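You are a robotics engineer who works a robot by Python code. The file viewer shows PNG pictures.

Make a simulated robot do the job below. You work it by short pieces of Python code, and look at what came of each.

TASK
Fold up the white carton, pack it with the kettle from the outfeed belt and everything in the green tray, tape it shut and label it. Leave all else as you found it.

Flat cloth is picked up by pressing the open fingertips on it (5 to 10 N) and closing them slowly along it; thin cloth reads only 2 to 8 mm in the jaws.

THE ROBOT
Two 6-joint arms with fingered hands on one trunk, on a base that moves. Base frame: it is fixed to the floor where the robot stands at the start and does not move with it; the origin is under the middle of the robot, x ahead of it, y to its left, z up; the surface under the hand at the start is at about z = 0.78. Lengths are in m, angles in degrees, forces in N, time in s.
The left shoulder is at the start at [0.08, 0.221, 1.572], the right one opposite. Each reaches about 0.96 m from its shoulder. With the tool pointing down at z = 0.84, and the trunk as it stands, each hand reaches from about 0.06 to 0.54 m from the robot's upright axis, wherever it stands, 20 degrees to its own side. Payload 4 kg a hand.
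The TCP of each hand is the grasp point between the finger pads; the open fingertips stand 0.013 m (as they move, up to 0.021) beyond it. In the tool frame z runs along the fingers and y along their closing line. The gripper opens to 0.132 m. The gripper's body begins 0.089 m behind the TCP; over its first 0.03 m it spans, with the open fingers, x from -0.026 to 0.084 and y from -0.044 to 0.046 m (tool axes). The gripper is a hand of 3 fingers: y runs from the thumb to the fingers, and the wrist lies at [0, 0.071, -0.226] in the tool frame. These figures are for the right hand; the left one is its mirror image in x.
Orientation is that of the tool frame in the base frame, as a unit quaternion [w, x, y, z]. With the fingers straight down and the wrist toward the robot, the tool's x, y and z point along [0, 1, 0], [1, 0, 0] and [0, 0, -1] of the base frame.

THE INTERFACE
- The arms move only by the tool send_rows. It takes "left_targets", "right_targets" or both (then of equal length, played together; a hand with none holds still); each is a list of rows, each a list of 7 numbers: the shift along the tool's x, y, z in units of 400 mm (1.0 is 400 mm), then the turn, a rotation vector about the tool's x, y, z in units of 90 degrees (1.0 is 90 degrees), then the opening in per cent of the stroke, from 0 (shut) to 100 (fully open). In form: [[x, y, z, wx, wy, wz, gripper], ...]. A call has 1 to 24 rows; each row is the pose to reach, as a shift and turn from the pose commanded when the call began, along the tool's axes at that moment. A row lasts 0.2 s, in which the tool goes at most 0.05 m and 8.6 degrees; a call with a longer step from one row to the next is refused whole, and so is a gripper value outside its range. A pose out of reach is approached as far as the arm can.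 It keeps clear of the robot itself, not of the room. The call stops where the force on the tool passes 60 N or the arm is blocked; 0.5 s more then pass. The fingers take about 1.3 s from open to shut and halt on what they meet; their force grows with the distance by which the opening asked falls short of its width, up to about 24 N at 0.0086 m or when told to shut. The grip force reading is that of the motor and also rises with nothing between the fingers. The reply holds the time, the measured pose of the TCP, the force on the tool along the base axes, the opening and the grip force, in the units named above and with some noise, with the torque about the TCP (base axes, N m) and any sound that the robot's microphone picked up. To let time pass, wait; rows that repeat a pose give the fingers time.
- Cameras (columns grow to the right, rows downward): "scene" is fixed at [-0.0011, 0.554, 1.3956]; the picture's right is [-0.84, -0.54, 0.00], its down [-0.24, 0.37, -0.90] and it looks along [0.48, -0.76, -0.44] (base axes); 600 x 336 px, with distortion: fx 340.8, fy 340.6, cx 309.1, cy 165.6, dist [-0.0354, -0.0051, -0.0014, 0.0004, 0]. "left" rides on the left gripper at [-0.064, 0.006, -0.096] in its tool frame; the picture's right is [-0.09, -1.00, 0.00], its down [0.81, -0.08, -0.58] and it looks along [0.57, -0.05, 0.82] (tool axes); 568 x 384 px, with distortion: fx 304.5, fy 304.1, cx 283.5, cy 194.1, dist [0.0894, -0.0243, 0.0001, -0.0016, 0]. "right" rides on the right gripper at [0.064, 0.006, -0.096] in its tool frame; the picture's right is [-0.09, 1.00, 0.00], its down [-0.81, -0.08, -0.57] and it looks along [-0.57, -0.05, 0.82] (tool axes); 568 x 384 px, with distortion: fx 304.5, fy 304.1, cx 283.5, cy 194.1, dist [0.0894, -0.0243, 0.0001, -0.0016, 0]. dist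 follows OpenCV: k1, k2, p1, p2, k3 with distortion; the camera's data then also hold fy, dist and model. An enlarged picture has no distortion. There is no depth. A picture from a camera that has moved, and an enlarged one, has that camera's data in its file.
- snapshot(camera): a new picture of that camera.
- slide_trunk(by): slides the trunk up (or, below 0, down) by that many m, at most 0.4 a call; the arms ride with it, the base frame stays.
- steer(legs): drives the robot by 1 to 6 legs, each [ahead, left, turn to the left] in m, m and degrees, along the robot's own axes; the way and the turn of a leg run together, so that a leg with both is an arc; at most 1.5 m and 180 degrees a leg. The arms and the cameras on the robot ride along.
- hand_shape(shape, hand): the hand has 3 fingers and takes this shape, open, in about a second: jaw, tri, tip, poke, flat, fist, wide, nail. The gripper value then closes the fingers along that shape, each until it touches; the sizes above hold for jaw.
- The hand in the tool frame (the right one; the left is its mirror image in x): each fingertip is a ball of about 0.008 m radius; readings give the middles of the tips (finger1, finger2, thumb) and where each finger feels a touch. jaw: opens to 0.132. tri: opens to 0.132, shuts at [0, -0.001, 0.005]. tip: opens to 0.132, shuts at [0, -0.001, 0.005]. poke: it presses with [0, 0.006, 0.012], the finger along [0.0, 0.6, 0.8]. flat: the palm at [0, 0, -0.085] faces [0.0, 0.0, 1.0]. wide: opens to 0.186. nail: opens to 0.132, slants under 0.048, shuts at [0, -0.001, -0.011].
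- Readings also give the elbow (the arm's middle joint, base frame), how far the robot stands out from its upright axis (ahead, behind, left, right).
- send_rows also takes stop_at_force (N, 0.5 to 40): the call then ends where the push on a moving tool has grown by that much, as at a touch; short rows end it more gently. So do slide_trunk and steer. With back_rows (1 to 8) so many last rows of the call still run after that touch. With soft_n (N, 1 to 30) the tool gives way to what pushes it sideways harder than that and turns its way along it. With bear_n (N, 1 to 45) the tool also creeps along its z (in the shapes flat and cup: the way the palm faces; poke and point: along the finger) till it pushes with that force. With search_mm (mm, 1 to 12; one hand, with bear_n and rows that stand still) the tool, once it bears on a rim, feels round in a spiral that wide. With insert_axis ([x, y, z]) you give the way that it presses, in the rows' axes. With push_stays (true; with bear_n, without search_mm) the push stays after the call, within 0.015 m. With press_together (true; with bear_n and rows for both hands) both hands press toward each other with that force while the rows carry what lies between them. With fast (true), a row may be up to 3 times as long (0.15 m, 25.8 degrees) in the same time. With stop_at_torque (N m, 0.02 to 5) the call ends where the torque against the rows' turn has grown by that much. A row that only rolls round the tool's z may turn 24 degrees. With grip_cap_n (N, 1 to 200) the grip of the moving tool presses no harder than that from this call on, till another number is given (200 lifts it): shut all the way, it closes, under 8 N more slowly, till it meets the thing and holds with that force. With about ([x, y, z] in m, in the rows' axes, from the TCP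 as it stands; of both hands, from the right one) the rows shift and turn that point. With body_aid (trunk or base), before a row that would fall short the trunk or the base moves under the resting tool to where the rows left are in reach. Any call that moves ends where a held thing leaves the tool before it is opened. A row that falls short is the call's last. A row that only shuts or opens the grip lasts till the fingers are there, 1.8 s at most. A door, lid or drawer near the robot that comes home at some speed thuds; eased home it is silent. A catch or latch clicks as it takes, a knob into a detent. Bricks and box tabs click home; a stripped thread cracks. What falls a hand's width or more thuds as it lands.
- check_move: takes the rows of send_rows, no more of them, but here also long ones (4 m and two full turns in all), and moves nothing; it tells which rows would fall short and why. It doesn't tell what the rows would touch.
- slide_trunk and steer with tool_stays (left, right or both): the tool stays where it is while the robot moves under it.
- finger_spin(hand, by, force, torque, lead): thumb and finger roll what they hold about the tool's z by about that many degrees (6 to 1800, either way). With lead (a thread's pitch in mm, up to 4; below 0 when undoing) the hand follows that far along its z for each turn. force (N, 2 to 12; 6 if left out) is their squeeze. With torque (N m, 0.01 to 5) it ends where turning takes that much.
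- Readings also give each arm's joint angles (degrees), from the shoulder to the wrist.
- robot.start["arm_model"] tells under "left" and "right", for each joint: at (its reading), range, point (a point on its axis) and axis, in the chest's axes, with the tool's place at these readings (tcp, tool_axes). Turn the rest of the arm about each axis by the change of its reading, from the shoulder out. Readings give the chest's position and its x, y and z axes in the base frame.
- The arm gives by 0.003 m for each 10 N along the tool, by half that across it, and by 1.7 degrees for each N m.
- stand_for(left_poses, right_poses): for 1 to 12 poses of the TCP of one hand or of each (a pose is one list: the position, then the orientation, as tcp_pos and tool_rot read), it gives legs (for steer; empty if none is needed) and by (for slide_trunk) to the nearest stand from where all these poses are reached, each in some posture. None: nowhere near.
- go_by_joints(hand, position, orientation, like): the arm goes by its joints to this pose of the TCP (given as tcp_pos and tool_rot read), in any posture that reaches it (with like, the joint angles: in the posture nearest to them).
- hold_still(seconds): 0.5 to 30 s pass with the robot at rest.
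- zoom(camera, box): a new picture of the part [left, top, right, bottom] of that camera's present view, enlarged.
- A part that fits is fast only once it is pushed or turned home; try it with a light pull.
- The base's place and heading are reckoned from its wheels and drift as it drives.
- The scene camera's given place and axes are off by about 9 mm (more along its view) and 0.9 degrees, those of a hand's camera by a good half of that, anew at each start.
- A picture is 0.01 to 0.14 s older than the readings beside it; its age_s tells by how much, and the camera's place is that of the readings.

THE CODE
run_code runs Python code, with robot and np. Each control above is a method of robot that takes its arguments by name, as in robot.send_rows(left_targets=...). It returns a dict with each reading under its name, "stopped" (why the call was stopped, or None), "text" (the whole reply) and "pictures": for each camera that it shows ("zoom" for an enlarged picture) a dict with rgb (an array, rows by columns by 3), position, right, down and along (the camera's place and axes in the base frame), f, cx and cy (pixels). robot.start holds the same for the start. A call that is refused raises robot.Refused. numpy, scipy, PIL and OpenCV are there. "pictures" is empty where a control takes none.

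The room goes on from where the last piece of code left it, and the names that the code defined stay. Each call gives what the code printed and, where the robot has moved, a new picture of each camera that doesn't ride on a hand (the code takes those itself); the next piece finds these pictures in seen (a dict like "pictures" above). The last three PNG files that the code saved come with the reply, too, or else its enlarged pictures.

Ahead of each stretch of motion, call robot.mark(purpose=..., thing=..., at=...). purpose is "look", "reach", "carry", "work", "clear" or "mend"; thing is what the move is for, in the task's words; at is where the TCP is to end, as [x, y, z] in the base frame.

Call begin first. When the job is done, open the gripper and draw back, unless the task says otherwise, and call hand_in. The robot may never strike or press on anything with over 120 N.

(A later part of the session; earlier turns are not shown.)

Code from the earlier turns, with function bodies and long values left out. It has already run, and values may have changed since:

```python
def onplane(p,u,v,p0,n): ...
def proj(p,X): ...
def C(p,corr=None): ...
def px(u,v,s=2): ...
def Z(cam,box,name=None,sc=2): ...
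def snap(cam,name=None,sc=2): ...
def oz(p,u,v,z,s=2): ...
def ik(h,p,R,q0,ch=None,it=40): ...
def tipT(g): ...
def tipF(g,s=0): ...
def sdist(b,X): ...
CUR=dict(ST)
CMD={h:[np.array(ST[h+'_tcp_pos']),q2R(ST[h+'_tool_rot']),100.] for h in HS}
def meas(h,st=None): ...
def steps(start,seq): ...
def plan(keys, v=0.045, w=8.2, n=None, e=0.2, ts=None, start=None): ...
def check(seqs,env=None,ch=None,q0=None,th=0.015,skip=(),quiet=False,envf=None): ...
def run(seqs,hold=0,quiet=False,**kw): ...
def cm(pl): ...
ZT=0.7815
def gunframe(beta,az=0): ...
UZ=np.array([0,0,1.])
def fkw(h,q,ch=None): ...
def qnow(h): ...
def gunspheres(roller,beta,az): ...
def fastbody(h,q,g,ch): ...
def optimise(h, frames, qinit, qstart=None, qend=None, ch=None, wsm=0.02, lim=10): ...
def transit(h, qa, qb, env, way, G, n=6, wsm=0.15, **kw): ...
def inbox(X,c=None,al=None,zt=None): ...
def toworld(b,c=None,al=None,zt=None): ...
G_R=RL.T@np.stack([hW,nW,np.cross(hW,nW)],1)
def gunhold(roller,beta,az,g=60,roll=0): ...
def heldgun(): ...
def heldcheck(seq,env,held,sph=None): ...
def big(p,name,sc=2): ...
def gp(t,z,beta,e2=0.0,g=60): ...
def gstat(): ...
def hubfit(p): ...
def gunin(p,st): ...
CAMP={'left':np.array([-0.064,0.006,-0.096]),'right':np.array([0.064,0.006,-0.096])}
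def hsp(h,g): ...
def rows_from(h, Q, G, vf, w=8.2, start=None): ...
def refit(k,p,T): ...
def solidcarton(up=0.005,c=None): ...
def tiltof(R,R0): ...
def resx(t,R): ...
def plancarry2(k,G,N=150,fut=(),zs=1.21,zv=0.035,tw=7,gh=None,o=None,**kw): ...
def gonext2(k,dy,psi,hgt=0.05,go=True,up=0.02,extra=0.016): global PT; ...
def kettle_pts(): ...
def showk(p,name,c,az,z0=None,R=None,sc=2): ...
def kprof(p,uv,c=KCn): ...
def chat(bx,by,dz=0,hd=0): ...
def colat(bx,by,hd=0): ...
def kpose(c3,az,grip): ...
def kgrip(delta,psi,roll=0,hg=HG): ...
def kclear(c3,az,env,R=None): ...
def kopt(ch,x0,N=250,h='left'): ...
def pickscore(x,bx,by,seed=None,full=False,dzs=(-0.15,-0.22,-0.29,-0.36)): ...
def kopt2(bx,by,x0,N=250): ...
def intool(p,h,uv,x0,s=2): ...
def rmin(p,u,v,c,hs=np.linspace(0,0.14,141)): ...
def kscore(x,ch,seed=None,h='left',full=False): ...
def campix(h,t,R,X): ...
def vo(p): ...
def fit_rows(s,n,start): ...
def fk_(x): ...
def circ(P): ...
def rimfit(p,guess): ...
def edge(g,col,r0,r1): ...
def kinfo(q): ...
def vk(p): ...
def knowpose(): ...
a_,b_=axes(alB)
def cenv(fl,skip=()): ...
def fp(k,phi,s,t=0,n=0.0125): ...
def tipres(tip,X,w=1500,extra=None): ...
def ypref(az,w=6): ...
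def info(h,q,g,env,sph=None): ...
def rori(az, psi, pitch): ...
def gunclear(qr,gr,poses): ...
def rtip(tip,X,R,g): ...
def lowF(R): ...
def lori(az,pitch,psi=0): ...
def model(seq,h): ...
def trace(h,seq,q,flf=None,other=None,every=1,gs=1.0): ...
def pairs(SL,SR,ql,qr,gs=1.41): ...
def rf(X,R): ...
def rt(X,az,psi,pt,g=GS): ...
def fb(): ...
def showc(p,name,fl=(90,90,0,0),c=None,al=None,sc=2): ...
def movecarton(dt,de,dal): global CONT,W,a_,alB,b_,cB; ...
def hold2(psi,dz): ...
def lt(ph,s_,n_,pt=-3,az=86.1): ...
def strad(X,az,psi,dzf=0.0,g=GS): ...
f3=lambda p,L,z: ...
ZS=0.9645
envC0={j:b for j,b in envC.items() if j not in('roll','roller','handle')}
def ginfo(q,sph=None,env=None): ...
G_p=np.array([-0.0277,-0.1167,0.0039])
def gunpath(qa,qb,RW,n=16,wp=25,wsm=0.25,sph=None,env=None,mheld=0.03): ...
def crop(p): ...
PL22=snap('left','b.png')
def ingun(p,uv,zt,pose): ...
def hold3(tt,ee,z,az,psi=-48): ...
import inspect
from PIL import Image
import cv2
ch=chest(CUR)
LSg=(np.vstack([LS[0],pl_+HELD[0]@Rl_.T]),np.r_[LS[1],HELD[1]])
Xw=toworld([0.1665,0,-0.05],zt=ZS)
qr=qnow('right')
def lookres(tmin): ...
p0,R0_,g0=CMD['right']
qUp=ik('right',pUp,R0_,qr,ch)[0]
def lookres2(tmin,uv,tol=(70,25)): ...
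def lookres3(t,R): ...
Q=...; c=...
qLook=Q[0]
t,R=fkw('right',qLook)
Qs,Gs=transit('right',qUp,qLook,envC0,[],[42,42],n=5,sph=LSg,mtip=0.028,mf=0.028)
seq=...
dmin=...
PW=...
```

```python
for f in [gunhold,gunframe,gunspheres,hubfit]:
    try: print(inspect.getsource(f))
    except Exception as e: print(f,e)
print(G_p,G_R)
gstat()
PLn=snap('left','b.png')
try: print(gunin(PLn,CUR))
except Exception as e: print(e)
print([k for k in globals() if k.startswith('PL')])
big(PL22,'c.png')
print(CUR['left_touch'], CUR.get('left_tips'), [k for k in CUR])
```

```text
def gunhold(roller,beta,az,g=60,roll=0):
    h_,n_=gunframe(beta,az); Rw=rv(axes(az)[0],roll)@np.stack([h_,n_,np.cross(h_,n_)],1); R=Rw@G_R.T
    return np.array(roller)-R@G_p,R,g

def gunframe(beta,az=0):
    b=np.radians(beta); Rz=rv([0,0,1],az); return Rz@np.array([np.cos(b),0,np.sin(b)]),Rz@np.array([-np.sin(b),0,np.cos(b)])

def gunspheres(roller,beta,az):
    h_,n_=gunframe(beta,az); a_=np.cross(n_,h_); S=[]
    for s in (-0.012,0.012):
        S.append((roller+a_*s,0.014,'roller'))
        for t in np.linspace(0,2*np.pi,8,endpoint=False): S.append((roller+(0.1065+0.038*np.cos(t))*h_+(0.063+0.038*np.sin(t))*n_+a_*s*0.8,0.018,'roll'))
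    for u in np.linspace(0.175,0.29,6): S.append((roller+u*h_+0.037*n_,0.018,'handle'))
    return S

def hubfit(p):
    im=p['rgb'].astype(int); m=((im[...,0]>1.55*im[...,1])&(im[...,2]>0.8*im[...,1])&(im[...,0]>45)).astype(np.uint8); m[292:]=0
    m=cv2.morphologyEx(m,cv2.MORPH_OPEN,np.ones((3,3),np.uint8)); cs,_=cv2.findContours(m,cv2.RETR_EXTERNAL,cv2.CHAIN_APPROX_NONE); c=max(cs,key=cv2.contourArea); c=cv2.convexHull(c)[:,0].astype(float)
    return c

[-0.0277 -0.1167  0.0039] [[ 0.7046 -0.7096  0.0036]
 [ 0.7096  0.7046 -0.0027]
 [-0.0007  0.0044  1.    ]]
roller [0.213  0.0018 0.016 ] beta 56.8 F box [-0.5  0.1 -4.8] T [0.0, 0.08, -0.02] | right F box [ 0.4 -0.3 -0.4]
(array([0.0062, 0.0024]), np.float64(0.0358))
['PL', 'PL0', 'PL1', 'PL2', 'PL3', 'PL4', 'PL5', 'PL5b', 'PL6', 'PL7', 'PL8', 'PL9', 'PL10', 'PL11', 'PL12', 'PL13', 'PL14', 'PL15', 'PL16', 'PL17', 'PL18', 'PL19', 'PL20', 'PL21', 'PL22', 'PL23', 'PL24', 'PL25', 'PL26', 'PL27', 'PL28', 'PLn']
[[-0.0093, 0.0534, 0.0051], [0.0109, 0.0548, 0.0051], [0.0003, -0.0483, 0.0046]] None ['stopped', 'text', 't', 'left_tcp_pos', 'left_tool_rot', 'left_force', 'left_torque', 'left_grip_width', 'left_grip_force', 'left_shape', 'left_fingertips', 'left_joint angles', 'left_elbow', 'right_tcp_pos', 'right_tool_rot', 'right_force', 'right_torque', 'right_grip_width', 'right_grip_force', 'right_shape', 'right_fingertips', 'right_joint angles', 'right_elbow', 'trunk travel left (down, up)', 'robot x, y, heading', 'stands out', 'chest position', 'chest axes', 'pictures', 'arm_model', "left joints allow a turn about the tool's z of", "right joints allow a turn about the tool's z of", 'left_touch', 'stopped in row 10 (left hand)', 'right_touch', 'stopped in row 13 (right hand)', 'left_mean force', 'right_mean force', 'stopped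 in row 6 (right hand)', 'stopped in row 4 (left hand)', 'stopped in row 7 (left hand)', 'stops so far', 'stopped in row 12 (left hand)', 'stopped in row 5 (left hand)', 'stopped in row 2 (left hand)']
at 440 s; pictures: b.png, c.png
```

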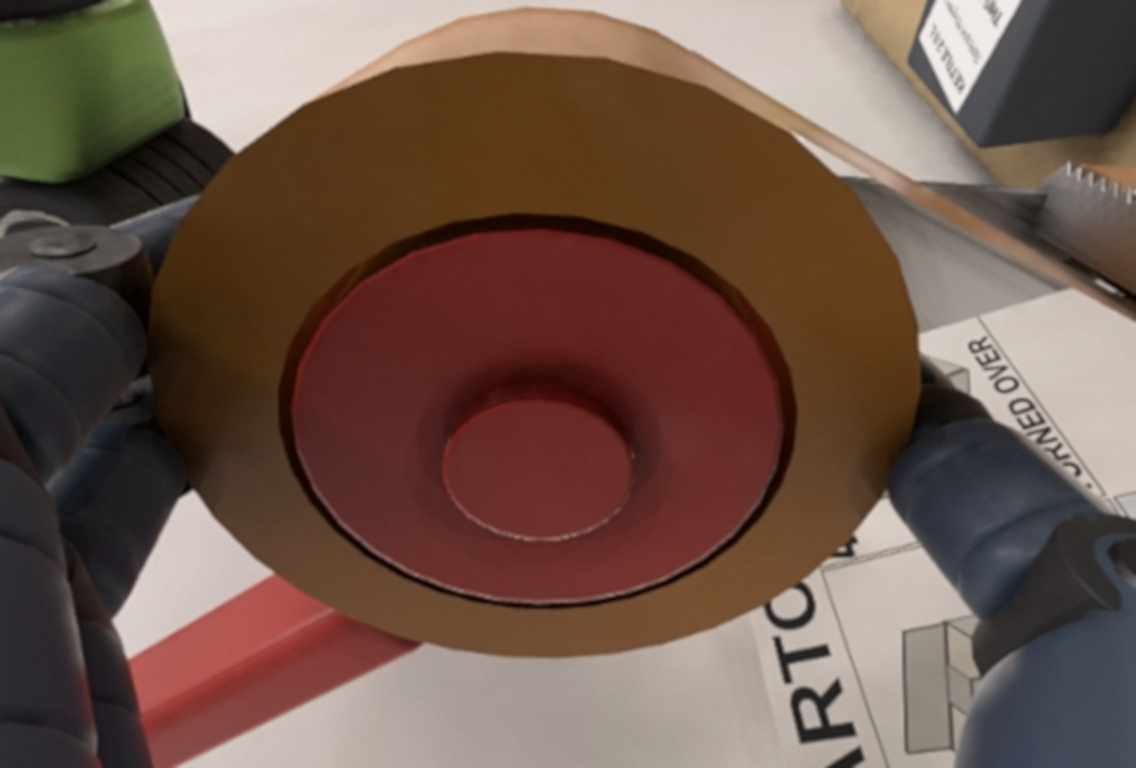

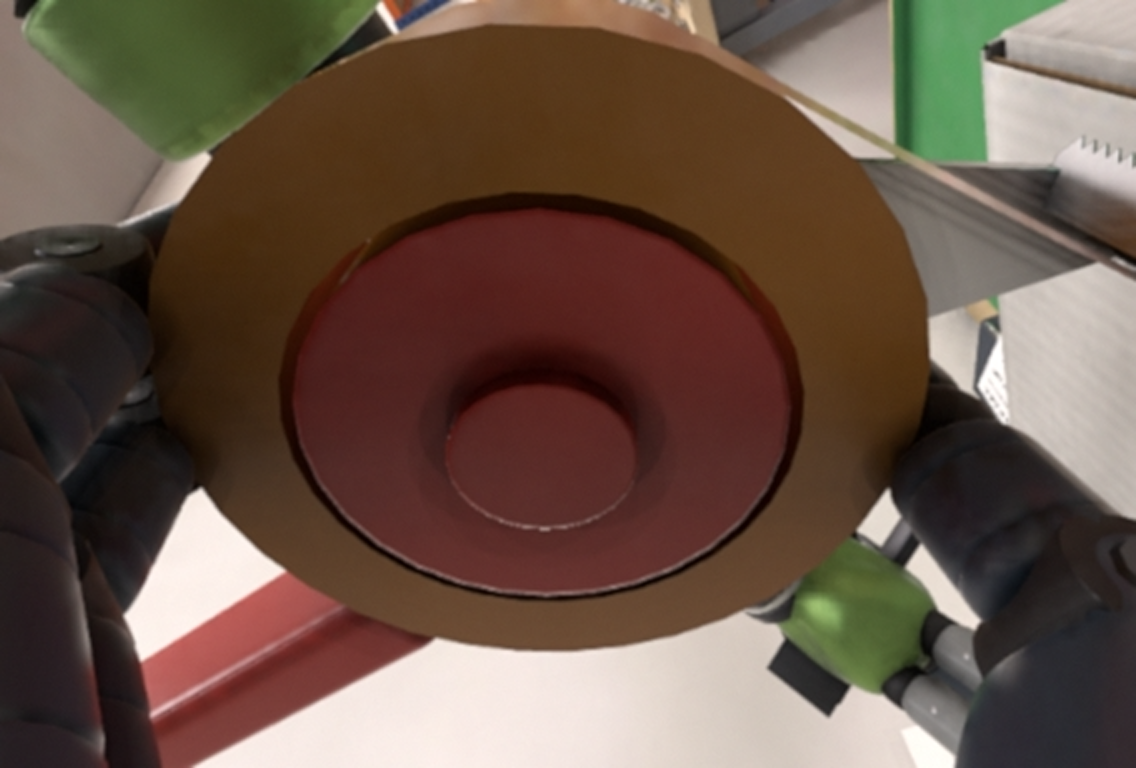

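```python
from PIL import ImageDraw as ID
ZR=Z('right',[280,60,480,195],None)
def drawgun(p,name,sc=2,Gp=None,GR=None,st=None):
    im=Image.fromarray(cv2.resize(p['rgb'],None,fx=sc,fy=sc,interpolation=cv2.INTER_CUBIC)); d=ID.Draw(im); q=C(p); pt,Rt=meas('left',st)
    rp=pt+Rt@(G_p if Gp is None else Gp); Rw=Rt@(G_R if GR is None else GR); th=np.linspace(0,2*np.pi,50)
    def cir(h,n,s,r,col): 
        X=rp+np.c_[h+r*np.cos(th),n+r*np.sin(th),np.full(50,s)]@Rw.T; d.line([tuple(x) for x in proj(q,X)*sc+(sc-1)/2],fill=col)
    for s in (-0.025,0.025): cir(0,0,s,0.014,'red'); cir(0.1065,0.063,s,0.0515,'cyan'); 
    cir(0.1065,0.063,-0.025,0.0358,'yellow')
    im.save(name)
drawgun(ZR,'a.png'); drawgun(PLn,'b.png'); drawgun(PW,'c.png')
```

```text
at 440 s; pictures: a.png, b.png, c.png
```

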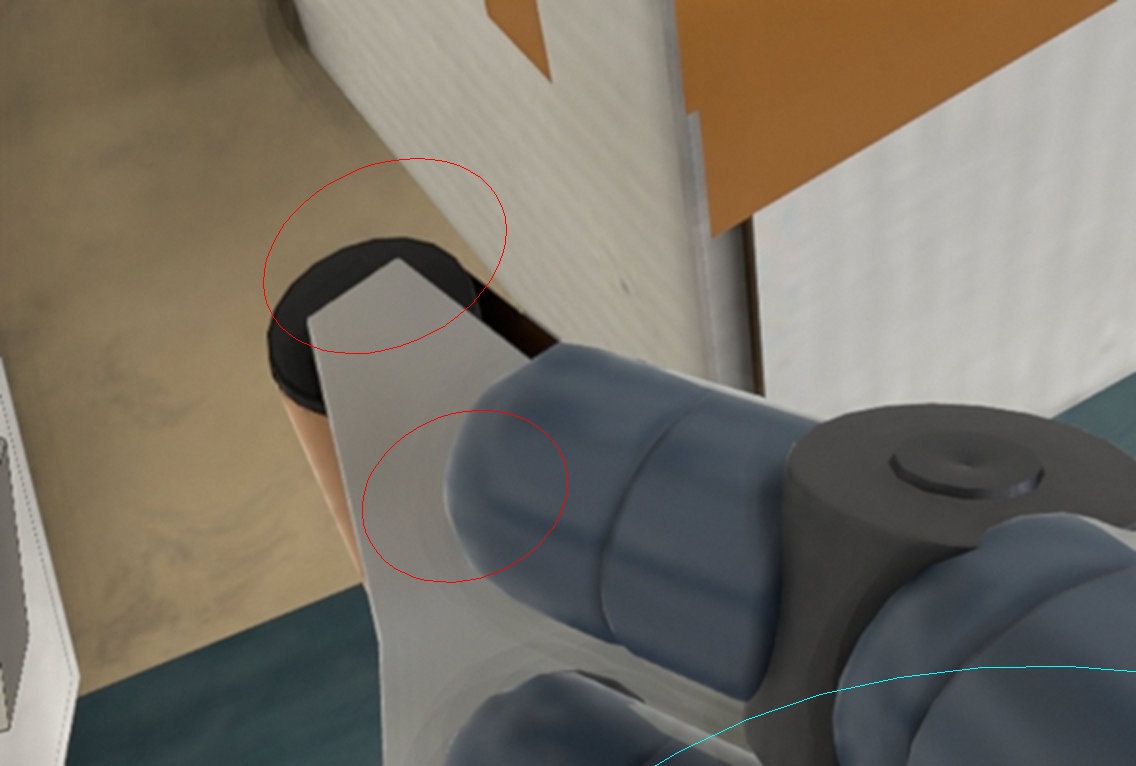

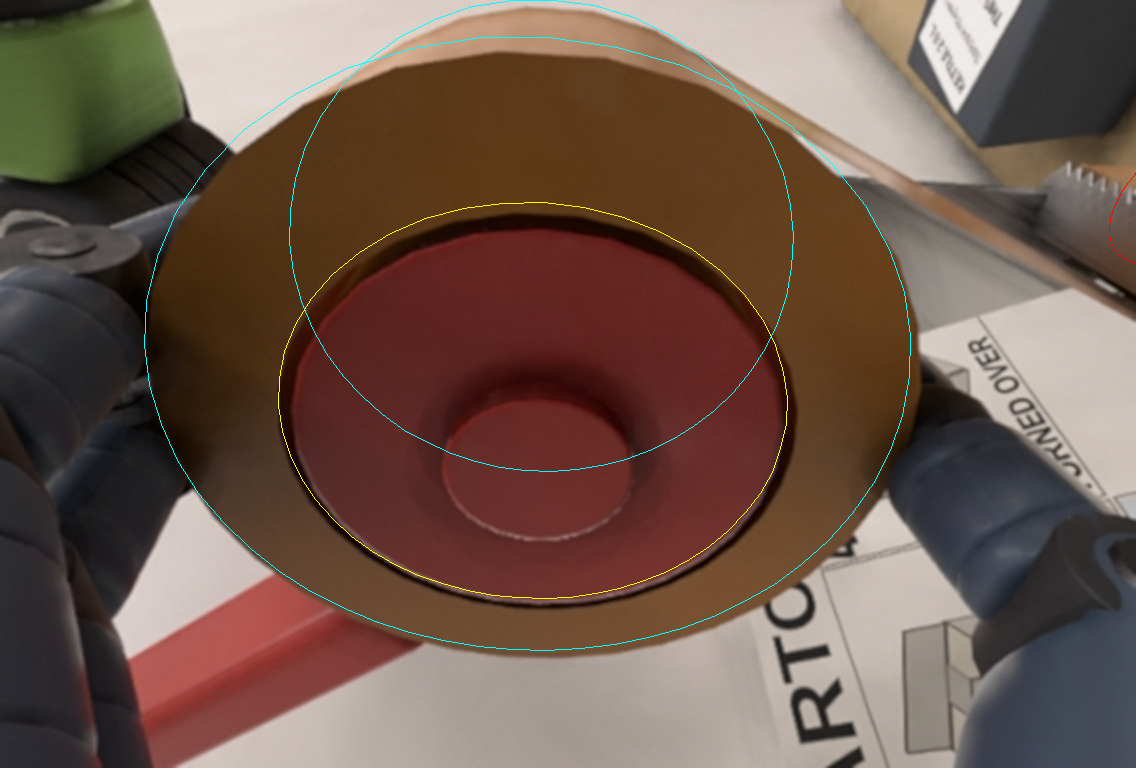

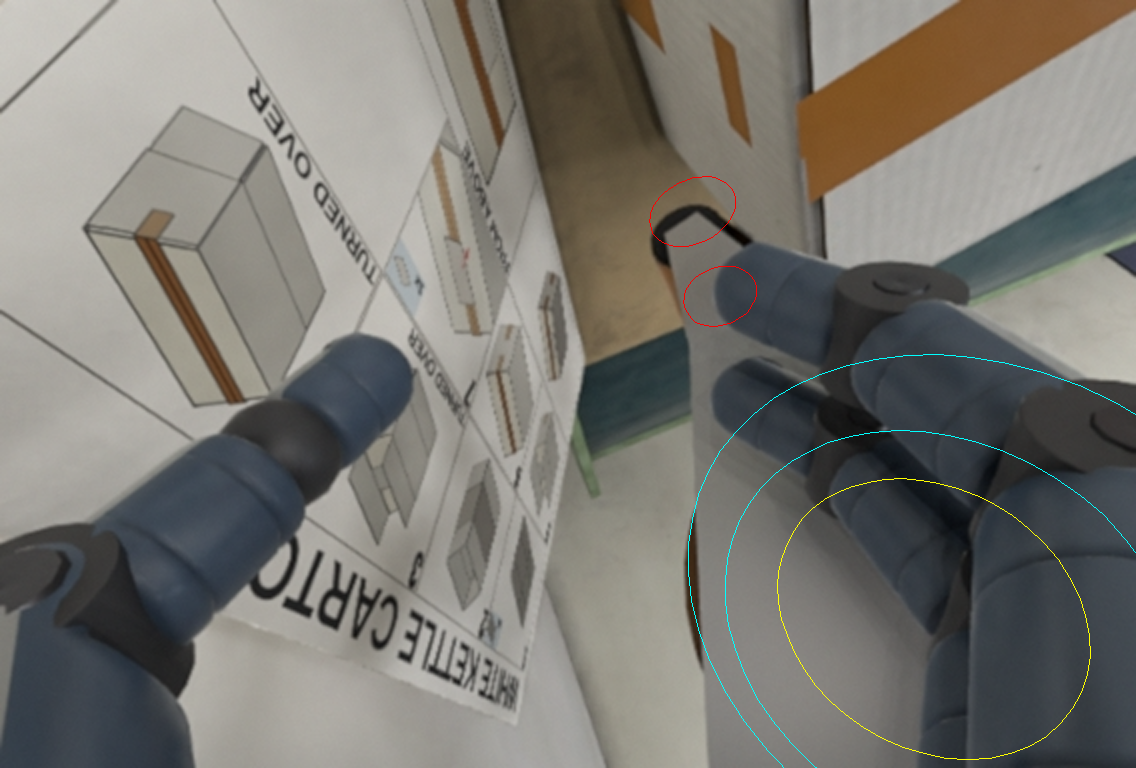

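```python
from scipy.optimize import least_squares
from scipy.spatial.transform import Rotation as Rot
def toolcam(p,st):
    q=C(p); pt,Rt=meas('left',st); q=dict(q); q['position']=Rt.T@(q['position']-pt)
    for k in ('right','down','along'): q[k]=Rt.T@q[k]
    return q
qc=toolcam(PLn,CUR); qR=toolcam(ZR,CUR); th=np.linspace(0,2*np.pi,360)
def ext(cam,Gp,GR,h,n,s,r):
    u=proj(cam,Gp+np.c_[h+r*np.cos(th),n+r*np.sin(th),np.full(360,s)]@GR.T)*2+0.5; return np.array([u[:,0].min(),u[:,0].max(),u[:,1].min(),u[:,1].max()])
def P2(cam,Gp,GR,X): return (proj(cam,Gp+np.atleast_2d(X)@GR.T)*2+0.5)[0]
obs0=dict(knob=[447,637,385,529],core=[281,803,193,599],roll=[150,928,26,650],bl=[1056,161],tooth=[1083,137],fr=[1058,168])
obs1=dict(knob=[443,633,399,540],core=[279,796,212,606],roll=[149,920,52,657],bl=[1044,187],tooth=[1068,163],fr=[1043,198],far=8)
def unpack(x):
    out=[]
    for k in (0,1):
        d=x[6*k:6*k+6]; GR=Rot.from_rotvec(d[3:]).as_matrix()@G_R; hub=G_p+G_R@np.array([0.1065,0.063,0])+d[:3]; out.append((hub-GR@np.array([0.1065,0.063,0]),GR))
    return out
def f(x):
    P=unpack(x); rk,sk,rc,rr=x[12:16]; pts=x[16:25].reshape(3,3); r=[]
    for (Gp,GR),o in zip(P,(obs0,obs1)):
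        r+=list((ext(qc,Gp,GR,0.1065,0.063,sk,rk)-o['knob'])/2)+list((ext(qc,Gp,GR,0.1065,0.063,-0.024,rc)-o['core'])/2)+list((ext(qc,Gp,GR,0.1065,0.063,-0.024,rr)-o['roll'])/3)
        for X,k in zip(pts,('bl','tooth','fr')): r+=list((P2(qc,Gp,GR,X)-o[k])/2)
    Gp,GR=P[1]; r.append((ext(qc,Gp,GR,0.1065,0.063,0.024,rr)[2]-8)/3)
    e=ext(qR,Gp,GR,0,0,0.025,x[25]); r+=[(e[0]-267)/12,(e[2]-237)/12,(e[1]-482)/12]
    r+=list(x[:3]/0.002)+list(x[3:6]/0.02)+[(rr-0.0515)/0.001,(x[25]-0.0125)/0.002]+list((pts[:,2]-0.026)/0.003)
    return np.array(r)
x0=np.r_[np.zeros(12),0.01,-0.035,0.038,0.0515,np.array([[0,0.03,0.026]]*3).ravel(),0.0125]
s=least_squares(f,x0,x_scale=0.01); print(s.cost,s.fun.round(1)); print(s.x[:3].round(4),np.degrees(s.x[3:6]).round(1),s.x[6:9].round(4),np.degrees(s.x[9:12]).round(1),s.x[12:].round(4))
(Gp0,GR0),(Gp1,GR1)=unpack(s.x); print(Gp0.round(4),Gp1.round(4),G_p)
pt,Rt=meas('left'); Rw=Rt@GR1; print('roller',inbox(pt+Rt@Gp1,zt=ZS).round(4),'axis in box',np.round([Rw[:,2]@a_,Rw[:,2]@b_,Rw[2,2]],3),'beta',np.degrees(np.arctan2(Rw[2,0],Rw[:,0]@a_)))
drawgun(ZR,'a.png',Gp=Gp1,GR=GR1); drawgun(PLn,'b.png',Gp=Gp1,GR=GR1)
```

```text
8.414451575708743 [-0.5  0.4  0.2 -0.3 -0.  -0.1 -0.   0.1  0.3  0.4 -0.  -0.2  0.3 -0.2 -0.3 -0.6 -0.4  0.9 -0.1 -0.2  0.3 -0.4 -0.1 -0.3  0.1  0.9  0.3 -0.3 -0.2 -0.  -0.3
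  0.2  0.3  0.6  0.4 -0.9 -0.5 -0.1 -2.2 -1.5 -0.8 -0.7 -1.1  1.1 -0.4 -0.5 -0.3 -0.4  0.   0.1 -0.1]
[-0.0016 -0.0014 -0.0022] [ 1.2 -0.5 -0.6] [ 0.0004 -0.0009 -0.0025] [ 1.  -0.5  1.2] [ 0.0132 -0.0281  0.036   0.0512  0.0219  0.0249  0.026   0.0175  0.0263  0.0264  0.0225  0.0234  0.0256  0.0118]
[-0.0305 -0.1178 -0.0011] [-0.0248 -0.1182 -0.0009] [-0.0277 -0.1167  0.0039]
roller [[0.2162 0.0066 0.0152]] axis in box [-0.003 -1.    -0.02 ] beta 57.95769356151609
at 440 s; pictures: a.png, b.png
```

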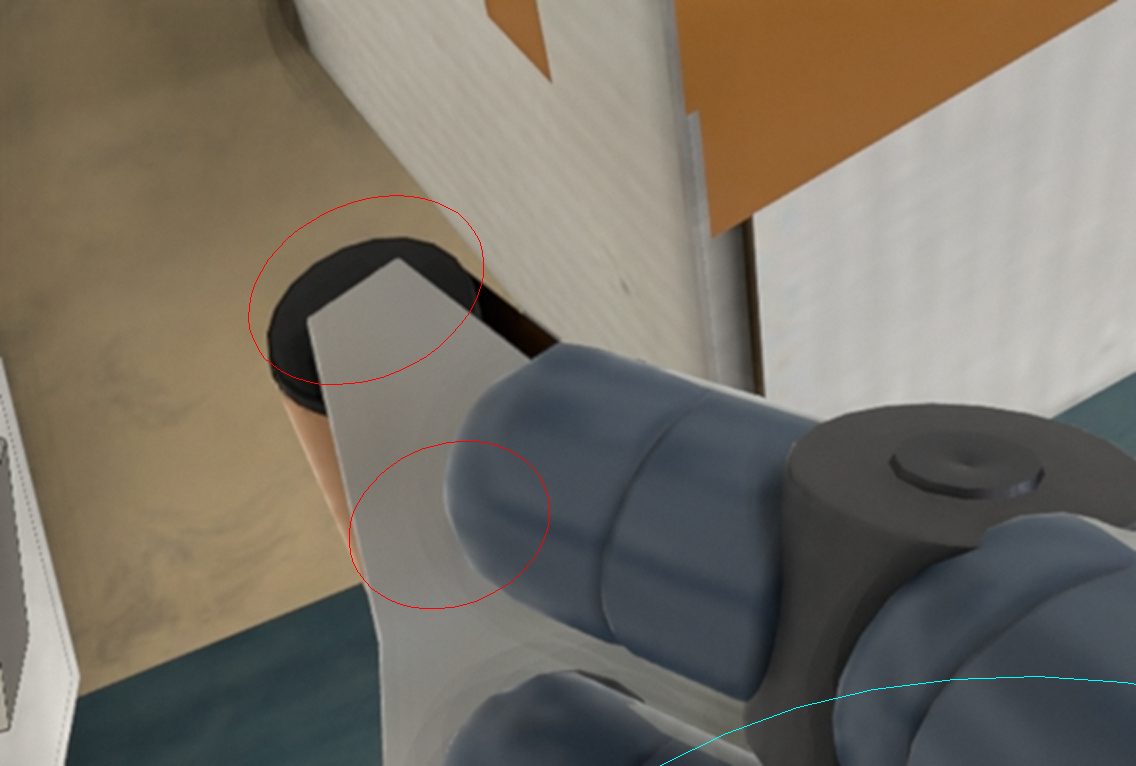

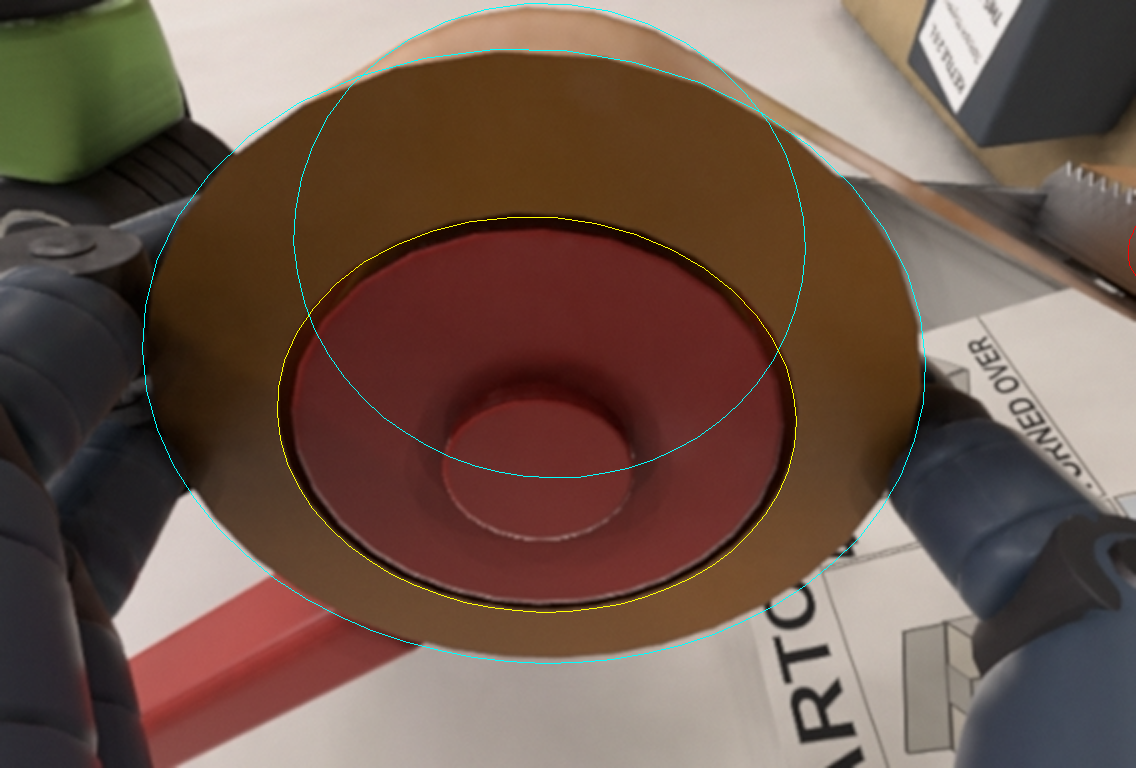

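```python
def toolfromcam(p):
    pt,Rt=meas('left'); M0=np.stack([PLn['right'],PLn['down'],PLn['along']],1); M=np.stack([p['right'],p['down'],p['along']],1)
    R=M@np.linalg.inv(M0)@Rt; U,_,Vt=np.linalg.svd(R); R=U@Vt; return np.array(p['position'])-R@(Rt.T@(np.array(PLn['position'])-pt)),R
for k in ['PL%d'%i for i in range(17,29)]:
    p=globals()[k]; t,R=toolfromcam(p); Rw=R@GR0; print(k,inbox(t+R@Gp0,zt=ZS)[0].round(4),'beta %.1f'%np.degrees(np.arctan2(Rw[2,0],Rw[:,0]@a_)))
ims=[cv2.resize(globals()['PL%d'%i]['rgb'][:200,330:],None,fx=2,fy=2,interpolation=cv2.INTER_CUBIC) for i in range(23,29)]
Image.fromarray(np.vstack([np.hstack(ims[:3]),np.hstack(ims[3:])])).save('a.png')
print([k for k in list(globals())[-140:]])
```

```text
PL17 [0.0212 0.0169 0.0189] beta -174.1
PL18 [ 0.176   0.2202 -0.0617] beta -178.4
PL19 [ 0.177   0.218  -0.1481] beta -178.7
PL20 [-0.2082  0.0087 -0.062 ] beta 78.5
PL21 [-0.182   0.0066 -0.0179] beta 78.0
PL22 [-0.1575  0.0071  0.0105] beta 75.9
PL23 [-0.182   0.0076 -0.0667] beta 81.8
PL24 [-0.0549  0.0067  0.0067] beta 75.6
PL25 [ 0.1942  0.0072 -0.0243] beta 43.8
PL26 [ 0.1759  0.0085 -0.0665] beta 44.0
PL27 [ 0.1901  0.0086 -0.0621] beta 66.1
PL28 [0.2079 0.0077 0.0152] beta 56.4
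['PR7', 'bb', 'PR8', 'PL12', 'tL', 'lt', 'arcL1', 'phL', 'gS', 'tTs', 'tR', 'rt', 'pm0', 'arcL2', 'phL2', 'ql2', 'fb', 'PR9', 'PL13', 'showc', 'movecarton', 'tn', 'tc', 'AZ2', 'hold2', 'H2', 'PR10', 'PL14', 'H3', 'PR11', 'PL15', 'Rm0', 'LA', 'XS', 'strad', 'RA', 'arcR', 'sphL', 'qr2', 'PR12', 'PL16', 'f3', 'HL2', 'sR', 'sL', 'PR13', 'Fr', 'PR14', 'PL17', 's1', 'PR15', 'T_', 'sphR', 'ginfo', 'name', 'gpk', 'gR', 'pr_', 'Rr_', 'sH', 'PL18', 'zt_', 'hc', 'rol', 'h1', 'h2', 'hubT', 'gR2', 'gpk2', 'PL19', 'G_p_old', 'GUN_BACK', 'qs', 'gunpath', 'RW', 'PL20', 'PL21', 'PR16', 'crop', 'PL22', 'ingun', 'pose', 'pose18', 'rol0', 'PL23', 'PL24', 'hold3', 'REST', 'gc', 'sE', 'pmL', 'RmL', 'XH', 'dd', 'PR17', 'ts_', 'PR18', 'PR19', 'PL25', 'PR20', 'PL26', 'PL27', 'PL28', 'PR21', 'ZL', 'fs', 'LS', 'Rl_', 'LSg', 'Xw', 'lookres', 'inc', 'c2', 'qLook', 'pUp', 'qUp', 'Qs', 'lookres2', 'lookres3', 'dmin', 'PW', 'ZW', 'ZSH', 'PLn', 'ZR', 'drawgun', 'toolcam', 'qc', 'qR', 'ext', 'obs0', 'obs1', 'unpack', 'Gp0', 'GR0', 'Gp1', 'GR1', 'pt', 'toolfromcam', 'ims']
at 440 s; pictures: a.png
```

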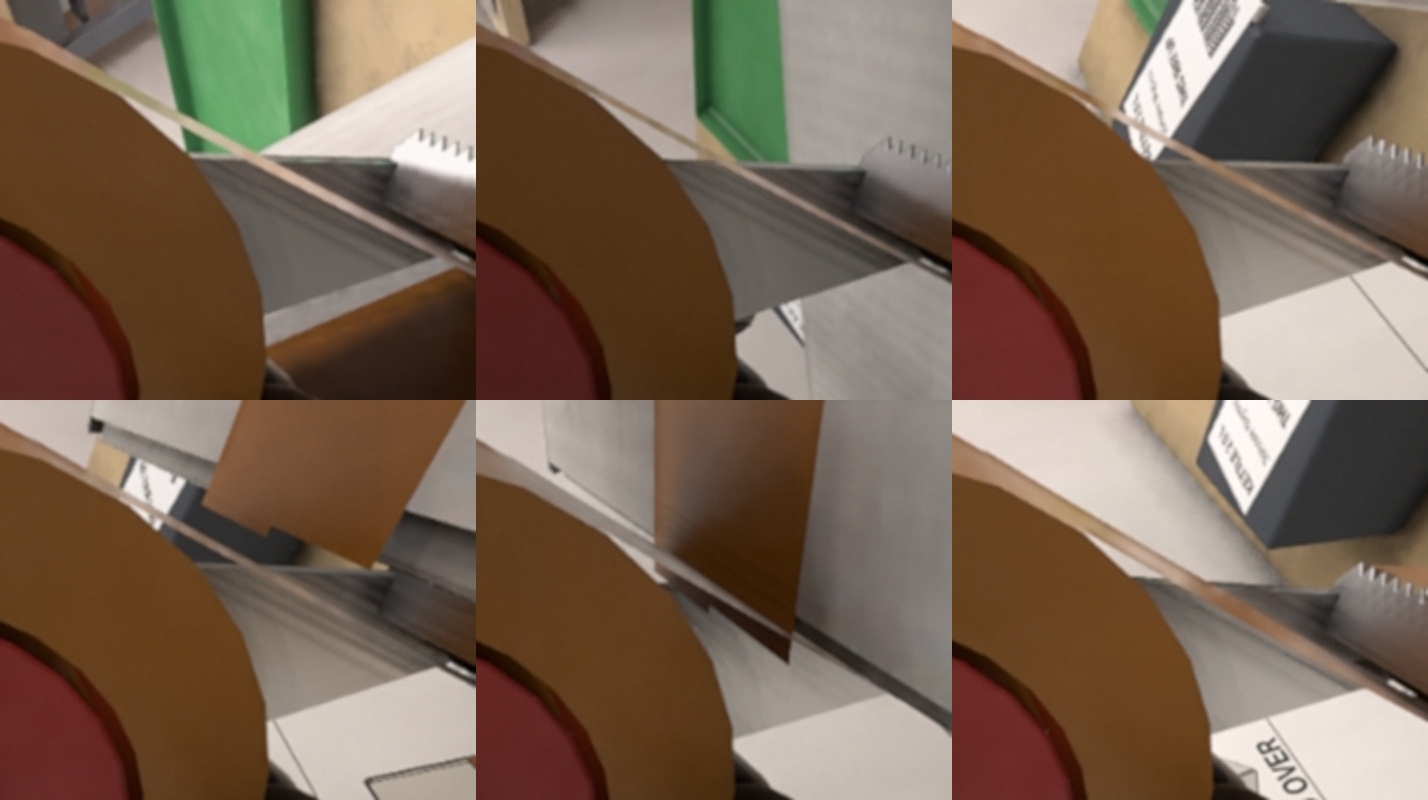

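```python
G_p_prev,G_R_prev=G_p.copy(),G_R.copy()
G_p,G_R=Gp1.copy(),GR1.copy(); G_p[2]=0.0005; HELD=heldgun(); gstat()
ql=qnow('left')
for t_,z_,be in [(0.138,0.013,45),(0.138,0.013,38),(0.176,-0.012,38),(0.176,-0.012,35),(0.176,-0.012,32),(0.176,-0.062,38),(0.176,-0.062,35),(0.176,-0.062,32),(0.192,-0.062,62)]:
    p_,R_,_=gp(t_,z_,be,0.002); q,e=ik('left',p_,R_,ql,ch); X=p_+HELD[0]@R_.T
    print(t_,z_,be,ginfo(q),'| wall %.3f sheet %.3f'%((sdist(envC0['wall'],X)-HELD[1]).min(),(sdist(envC0['sheet'],X)-HELD[1]).min()),round(e,4))
print(CUR['right_fingertips'],CUR['right_grip_width']); X,r,n=hsp('right',42); print(X[n=='tip'])
```

```text
roller [0.2162 0.0052 0.0152] beta 58.0 F box [-0.5  0.1 -4.8] T [0.0, 0.08, -0.02] | right F box [ 0.4 -0.3 -0.4]
0.138 0.013 45 q [-4, 11, 77, 50, -77, -79] | carton tip 0.060 | gun carton 0.076 | wall 0.109 sheet 0.146 0.0001
0.138 0.013 38 q [-4, 15, 71, 52, -80, -76] | carton tip 0.056 | gun carton 0.072 | wall 0.083 sheet 0.116 0.0
0.176 -0.012 38 q [-2, 23, 55, 53, -76, -84] | carton thumb 0.049 | gun wall 0.046 | wall 0.046 sheet 0.074 0.0
0.176 -0.012 35 q [-2, 25, 51, 54, -77, -83] | carton thumb 0.050 | gun wall 0.035 | wall 0.035 sheet 0.061 0.0
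0.176 -0.012 32 q [-2, 27, 47, 54, -78, -83] | carton thumb 0.051 | gun wall 0.026 | wall 0.026 sheet 0.049 0.0
0.176 -0.062 38 q [-2, 28, 37, 56, -69, -95] | carton palm 0.029 | gun carton 0.020 | wall 0.046 sheet 0.035 0.0
0.176 -0.062 35 q [-2, 32, 29, 57, -69, -96] | carton palm 0.032 | gun sheet 0.021 | wall 0.035 sheet 0.021 0.0
0.176 -0.062 32 q [-2, 39, 16, 59, -67, -99] | carton thumb 0.035 | gun sheet 0.008 | wall 0.026 sheet 0.007 0.0008
0.192 -0.062 62 q [-4, 14, 60, 56, -57, -105] | carton palm 0.017 | gun carton 0.009 | wall 0.129 sheet 0.084 0.0
[[0.0114, 0.0345, 0.0052], [-0.0113, 0.0359, 0.0041], [-0.0004, -0.0362, 0.0042]] 0.0558
[[ 0.     -0.0367  0.004 ]
 [ 0.012   0.0357  0.005 ]
 [-0.012   0.0357  0.005 ]]
at 440 s; pictures: none, as the robot has not moved
```

```python
def lsph(t_,z_,be):
    p_,R_,_=gp(t_,z_,be,0.002); q,e=ik('left',p_,R_,ql,ch); _,_,A,r,n=fastbody('left',q,80,ch)
    pl=np.array([[h,n_,0.027] for h,n_ in [(0,0),(0.02,0.015),(0.04,0.025),(0.06,0.035),(0.08,0.045),(0.11,0.06),(0.14,0.04),(0.11,0.025),(0.07,0.015)]])@G_R.T+G_p
    return np.vstack([A,p_+HELD[0]@R_.T,p_+pl@R_.T]),np.r_[r,HELD[1],[0.008]*len(pl)]
LL=[lsph(*x) for x in [(0.138,0.02,40),(0.165,0.013,36),(0.176,-0.012,35),(0.176,-0.05,38),(0.192,-0.05,62),(0.2,0.0,50)]]
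LA_=(np.vstack([l[0] for l in LL]),np.concatenate([l[1] for l in LL]))
def holdres(g):
    def res(t,R):
        T=[t+R@tipF(g*1.41,s) for s in (1,-1)]; B=inbox(np.array(T),zt=ZS); lo=B[:,2].argmin(); m=B.mean(0)
        c=t+R@CAMP['right']; cb=inbox(c,zt=ZS)[0]; inc=(cb[0]-0.164)/np.linalg.norm(Xw-c)
        return np.r_[(B[lo,2]-0.009)*1000,(B[0,2]-B[1,2])*300,max(0,B[:,0].max()-0.146)*1000,max(0,-0.102-B[:,1].min())*1000,(m[1]+0.07)*100,max(0,0.26-inc)*40]
    return res
for g in (45,60,75):
    Q,c=optimise('right',[dict(g=g*1.41,env=envC0,res=holdres(g),mtip=-0.003,mf=-0.002,m=0.025,marm=0.04,sph=LA_)],[qnow('right')],qnow('right'),None,wsm=0.02,lim=7)
    q=Q[0]; t,R=fkw('right',q); print(g,round(c,1),info('right',q,g*1.41,envC0,LA_)); print('  tips',inbox(np.array([t+R@x for x in (tipF(g*1.41,1),tipF(g*1.41,-1),tipT(g*1.41))]),zt=ZS).round(3).tolist(),'cam',inbox(t+R@CAMP['right'],zt=ZS).round(3),campix('right',t,R,[Xw,toworld([0.1665,0,0],zt=ZS)]).round(0).tolist())
    _,_,A,r,n=fastbody('right',q,g*1.41,ch); print('  sheet %.3f'%(sdist(envC0['sheet'],A)-r).min())
    globals()['qH%d'%g]=q
```

```text
45 2.9 [ 0.186 -0.098 -0.012] q [-9, 45, 25, -4, -63, -165] az 162 ypitch 32 psi 2 | carton fing 0.014 | tip carton -0.000 | arm 0.034
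  tips [[0.139, -0.096, 0.01], [0.146, -0.073, 0.009], [0.225, -0.111, -0.043]] cam [[ 0.212 -0.17   0.074]] [[325.0, 250.0], [380.0, 299.0]]
  sheet 0.048
60 1.7 [ 0.199 -0.102 -0.015] q [-9, 43, 30, -4, -61, -165] az 162 ypitch 28 psi 1 | carton fing 0.013 | tip carton 0.000 | arm 0.034
  tips [[0.139, -0.096, 0.009], [0.146, -0.073, 0.009], [0.252, -0.119, -0.05]] cam [[ 0.218 -0.173  0.073]] [[350.0, 245.0], [405.0, 297.0]]
  sheet 0.028
75 1.3 [ 0.214 -0.106 -0.012] q [-9, 36, 43, -5, -60, -165] az 163 ypitch 20 psi 0 | sheet thumb 0.007 | tip sheet -0.000 | arm 0.034
  tips [[0.139, -0.096, 0.009], [0.146, -0.073, 0.009], [0.284, -0.127, -0.043]] cam [[ 0.222 -0.175  0.08 ]] [[379.0, 238.0], [430.0, 293.0]]
  sheet 0.003
at 440 s; pictures: none, as the robot has not moved
```

```python
def holdres(g,incm=0.21):
    def res(t,R):
        T=[t+R@tipF(g*1.41,s) for s in (1,-1)]; B=inbox(np.array(T),zt=ZS); lo=B[:,2].argmin(); m=B.mean(0)
        c=t+R@CAMP['right']; cb=inbox(c,zt=ZS)[0]; inc=(cb[0]-0.164)/np.linalg.norm(Xw-c)
        return np.r_[(B[lo,2]-0.009)*1000,(B[0,2]-B[1,2])*300,max(0,B[:,0].max()-0.144)*1000,max(0,-0.102-B[:,1].min())*1000,(m[1]+0.07)*100,(incm-inc)*60]
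    return res
GH=58
Q,c=optimise('right',[dict(g=GH*1.41,env=envC0,res=holdres(GH),mtip=-0.003,mf=-0.002,m=0.025,marm=0.04,sph=LA_)],[qH60],qnow('right'),None,wsm=0.02,lim=8)
qH=Q[0]; tH,RH=fkw('right',qH); print(round(c,1),info('right',qH,GH*1.41,envC0,LA_)); print('  tips',inbox(np.array([tH+RH@x for x in (tipF(GH*1.41,1),tipF(GH*1.41,-1),tipT(GH*1.41))]),zt=ZS).round(3).tolist(),'cam',inbox(tH+RH@CAMP['right'],zt=ZS).round(3),campix('right',tH,RH,[Xw,toworld([0.1665,0,0],zt=ZS)]).round(0).tolist())
_,_,A,r,n=fastbody('right',qH,GH*1.41,ch); print('  sheet %.3f'%(sdist(envC0['sheet'],A)-r).min())
pl=plan({'right':[(tH+UZ*0.035+a_*0.008,RH,GH-6),(tH+UZ*0.006,RH,GH)],'left':[gp(0.175,0.036,48,0.002),gp(0.136,0.020,40,0.002)]},v=0.03,w=5,n=8)
check({'right':model(pl['right'],'right'),'left':[(p,R,80) for p,R,g in pl['left']]},env=envC0,th=0.04); heldcheck(pl['left'],envC0,HELD)
qr_=qnow('right')
for (p,R,g),(p2,R2,g2) in zip(pl['right'],pl['left']):
    qr_=ik('right',p,R,qr_,ch)[0]; _,_,A,r,n=fastbody('right',qr_,g*1.41,ch); X=p2+HELD[0]@R2.T
    print(inbox(p2+R2@G_p,zt=ZS)[0].round(3),'%.3f'%(np.linalg.norm(A[:,None]-X[None],axis=-1)-r[:,None]-HELD[1][None]).min())
print(cm(pl))
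```

```text
1.4 [ 0.195 -0.103 -0.012] q [-9, 37, 41, -5, -64, -164] az 161 ypitch 25 psi 1 | carton fing 0.014 | tip carton 0.000 | arm 0.034
  tips [[0.137, -0.096, 0.009], [0.144, -0.073, 0.009], [0.248, -0.121, -0.043]] cam [[ 0.21  -0.174  0.078]] [[350.0, 245.0], [402.0, 297.0]]
  sheet 0.034
left 8 rows; margin (np.float64(34.9), 'J6', 7) ikerr 0.0002 dq 3 end [-4, 12, 76, 51, -80, -76] {}
right 8 rows; margin (np.float64(7.4), 'J7', 5) ikerr 0.0002 dq 4 end [-9, 37, 43, -5, -65, -164] {'carton': (0.006, 'tip', 7), 'sheet': (0.034, 'tip', 7)}
arms 0.048 ('tip/wrist', 7)
held {'table': (0.189, 7), 'sheet': (0.108, 0), 'printer': (0.27, 7), 'tray': (0.428, 7), 'wall': (0.085, 4), 'column': (0.604, 7), 'label': (0.267, 7), 'carton': (0.005, 7)}
[0.212 0.004 0.022] 0.038
[0.203 0.004 0.029] 0.043
[0.193 0.003 0.033] 0.048
[0.182 0.002 0.035] 0.050
[0.17  0.002 0.036] 0.047
[0.157 0.002 0.032] 0.044
[0.143 0.002 0.024] 0.042
[0.136 0.002 0.02 ] 0.042
True
at 440 s; pictures: scene
```

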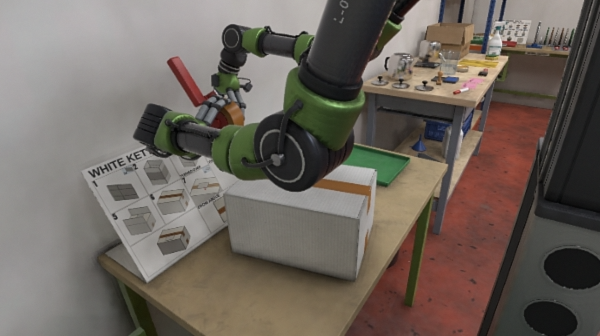

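```python
robot.mark(purpose='mend',thing='tape gap on the far wall of the white carton',at=[round(float(x),3) for x in pl['left'][-1][0]])
CUR.pop('heard',None); r=run(pl); gstat()
PR22=snap('right','a.png')
tt=np.array(CUR['right_fingertips']); p,R=meas('right'); print(inbox(p+tt@R.T,zt=ZS).round(4))
```

```text
>> left_touch: [[-0.009, 0.0542, 0.0049], [0.0104, 0.0557, 0.0048], [0.0, -0.0494, 0.0039]]
  >> stops so far: 1, the hardest at 62 N
t 442.9
r tcp [ 0.6273 -0.1403  0.9577] err [ 0.9  0.7 -0. ] 0.2 deg F [-0.3, -0.1, 0.5] T [0.01, 0.01, 0.0] w 0.1082 gf 0.1 q [-9, 35, 46, -5, -66, -164]
l tcp [ 0.5816 -0.0408  1.0982] err [-0.8 -1.  -0.9] 0.9 deg F [0.1, -0.7, -3.9] T [0.02, 0.09, -0.01] w 0.0991 gf 23.8 q [-4, 12, 77, 51, -81, -75]
roller [0.1332 0.0012 0.0197] beta 39.1 F box [-0.1 -0.7 -3.9] T [0.02, 0.09, -0.01] | right F box [-0.3 -0.   0.5]
[[ 0.138  -0.0954  0.0134]
 [ 0.1451 -0.0736  0.0146]
 [ 0.249  -0.1206 -0.0369]]
at 443 s; pictures: scene, a.png
```

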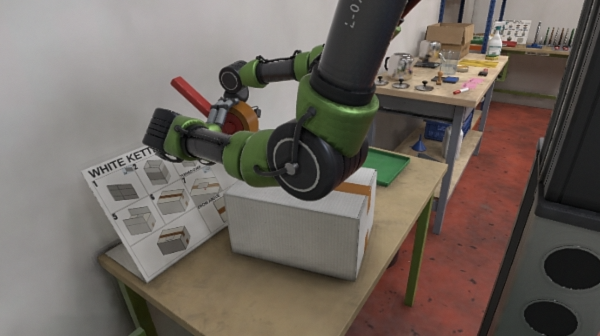

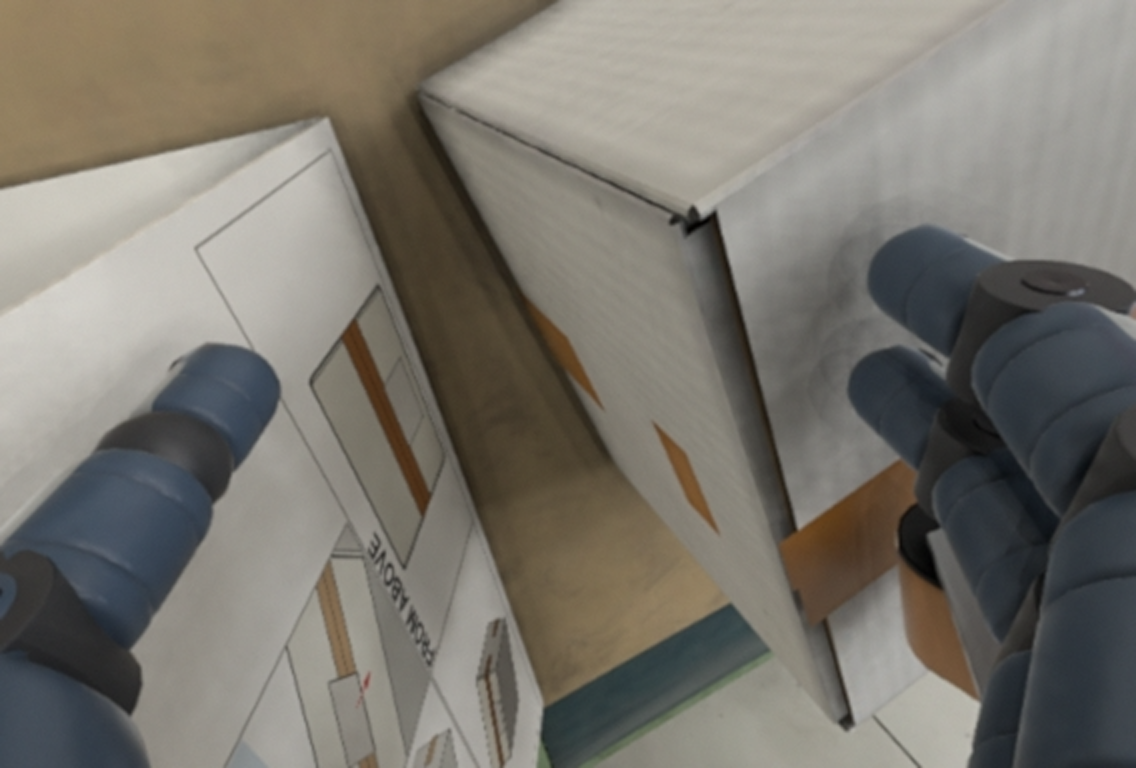

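```python
for (u,v,z) in [(690,212,ZS-0.001),(846,727,ZS-0.001),(420,92,ZT),(718,212,ZS+0.001),(846,718,ZS+0.001),(779,543,ZS+0.001),(808,630,ZS+0.001)]: print((u,v),inbox(oz(PR22,u,v,z),zt=ZS)[0].round(4))
p,R,g=CMD['right']; CUR.pop('heard',None)
r=run({'right':[(p-UZ*0.004,R,g),(p-UZ*0.007,R,g),(p-UZ*0.008,R,g),(p-UZ*0.008,R,g)]},bear_n=13,insert_axis=[float(x) for x in R.T@(-UZ)],push_stays=True)
gstat(); print(CUR.get('right_touch'))
CUR.pop('heard',None)
seq=[gp(0.138,0.0145,39,0.003),gp(0.139,0.012,39,0.003),gp(0.141,0.011,38.5,0.003),gp(0.145,0.011,38,0.003),gp(0.149,0.011,37.5,0.003),gp(0.153,0.011,37,0.003)]
R=CMD['left'][1]
r=run({'left':seq},bear_n=7,insert_axis=[float(x) for x in R.T@(-UZ)],push_stays=True); gstat(); print(r['text'][:900])
PR23=snap('right','a.png')
```

```text
(690, 212) [ 0.1659 -0.1158 -0.001 ]
(846, 727) [ 0.1639  0.1276 -0.001 ]
(420, 92) [ 0.168  -0.1148 -0.183 ]
(718, 212) [ 0.1622 -0.1141  0.001 ]
(846, 718) [0.1639 0.1127 0.001 ]
(779, 543) [ 0.1686 -0.0184  0.001 ]
(808, 630) [0.1681 0.0324 0.001 ]
  >> left_touch: [[-0.0092, 0.054, 0.0046], [0.0109, 0.0554, 0.0043], [-0.0007, -0.0503, 0.0045]]
  >> right_still pressing with: 13
  >> right_touch: [[0.0103, 0.0621, 0.009], [-0.0119, 0.0616, 0.0088], -]
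  >> stops so far: 1, the hardest at 62 N
t 444.3
r tcp [ 0.6294 -0.1383  0.9459] err [ 0.9 -0.1  3. ] 0.0 deg F [1.7, 0.0, 10.6] T [0.05, 0.7, 0.05] w 0.1082 gf 0.1 q [-9, 38, 38, -4, -62, -164]
roller [0.1328 0.0015 0.0199] beta 39.1 F box [ 0.1  0.5 -3.8] T [0.03, 0.06, 0.01] | right F box [ 1.7 -0.4 10.6]
[[0.0103, 0.0621, 0.009], [-0.0119, 0.0616, 0.0088], None]
  >> left_still pressing with: 7
  >> left_touch: [[-0.0099, 0.0559, 0.0055], [0.0119, 0.0566, 0.005], [-0.0006, -0.0483, 0.0052]]
  >> right_still pressing with: 13
  >> right_touch: [[0.0104, 0.0602, 0.0094], [-0.0125, 0.0599, 0.0092], -]
  >> heard: rip
  >> stops so far: 1, the hardest at 62 N
t 446.1
l tcp [ 0.6033 -0.0345  1.0838] err [-0.1 -0.2  0.4] 0.0 deg F [-0.7, -0.6, 2.9] T [-0.04, 0.47, 0.0] w 0.0998 gf 24.3 q [-3, 17, 67, 52, -81, -77]
roller [0.1487 0.0028 0.008 ] beta 35.5 F box [-0.8 -0.4  2.9] T [-0.04, 0.47, 0.0] | right F box [-2.   0.4 13.8]
t: 446.1
left_tcp_pos: [0.6033, -0.0345, 1.0838]
left_tool_rot: [0.713, 0.686, 0.144, 0.012]
left_force: [-0.7, -0.6, 2.9]
left_still pressing with: 7
left_torque: [-0.04, 0.47, 0.0]
left_grip_width: 0.0998
left_grip_force: 24.3
left_shape: jaw
left_fingertips: [[-0.0125, 0.0605, 0.0053], [0.0122, 0.0624, 0.005], [-0.0002, -0.0525, 0.0053]]
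left_touch: [[-0.0099, 0.0559, 0.0055], [0.0119, 0.0566, 0.005], [-0.0006, -0.0483, 0.0052]]
left_joint angles: [-2.9, 17.1, 0.0, 66.6, 52.3, -80.7, -76.8]
left_elbow: [0.2311, 0.2067, 1.2235]
right_tcp_pos: [0.6267, -0.1393, 0.9472]
right_tool_rot: [-0.156, -0.651, 0.724, 0.165]
right_force: [-2.0, 0.0, 13.8]
right_still pressing with: 13
right_torque: [0.09, 0.82, 0.07]
right_grip_width: 0.1083
right_grip_force: 0.1
right_shape: wide
right_fingertips: [[0.0118, 0.0621, 0.0054], [-0.0119, 0.0625, 0.0049], [0.0001, -0.063, 0.0037]]
right_touch: [[0.01
at 446 s; pictures: scene, a.png
```

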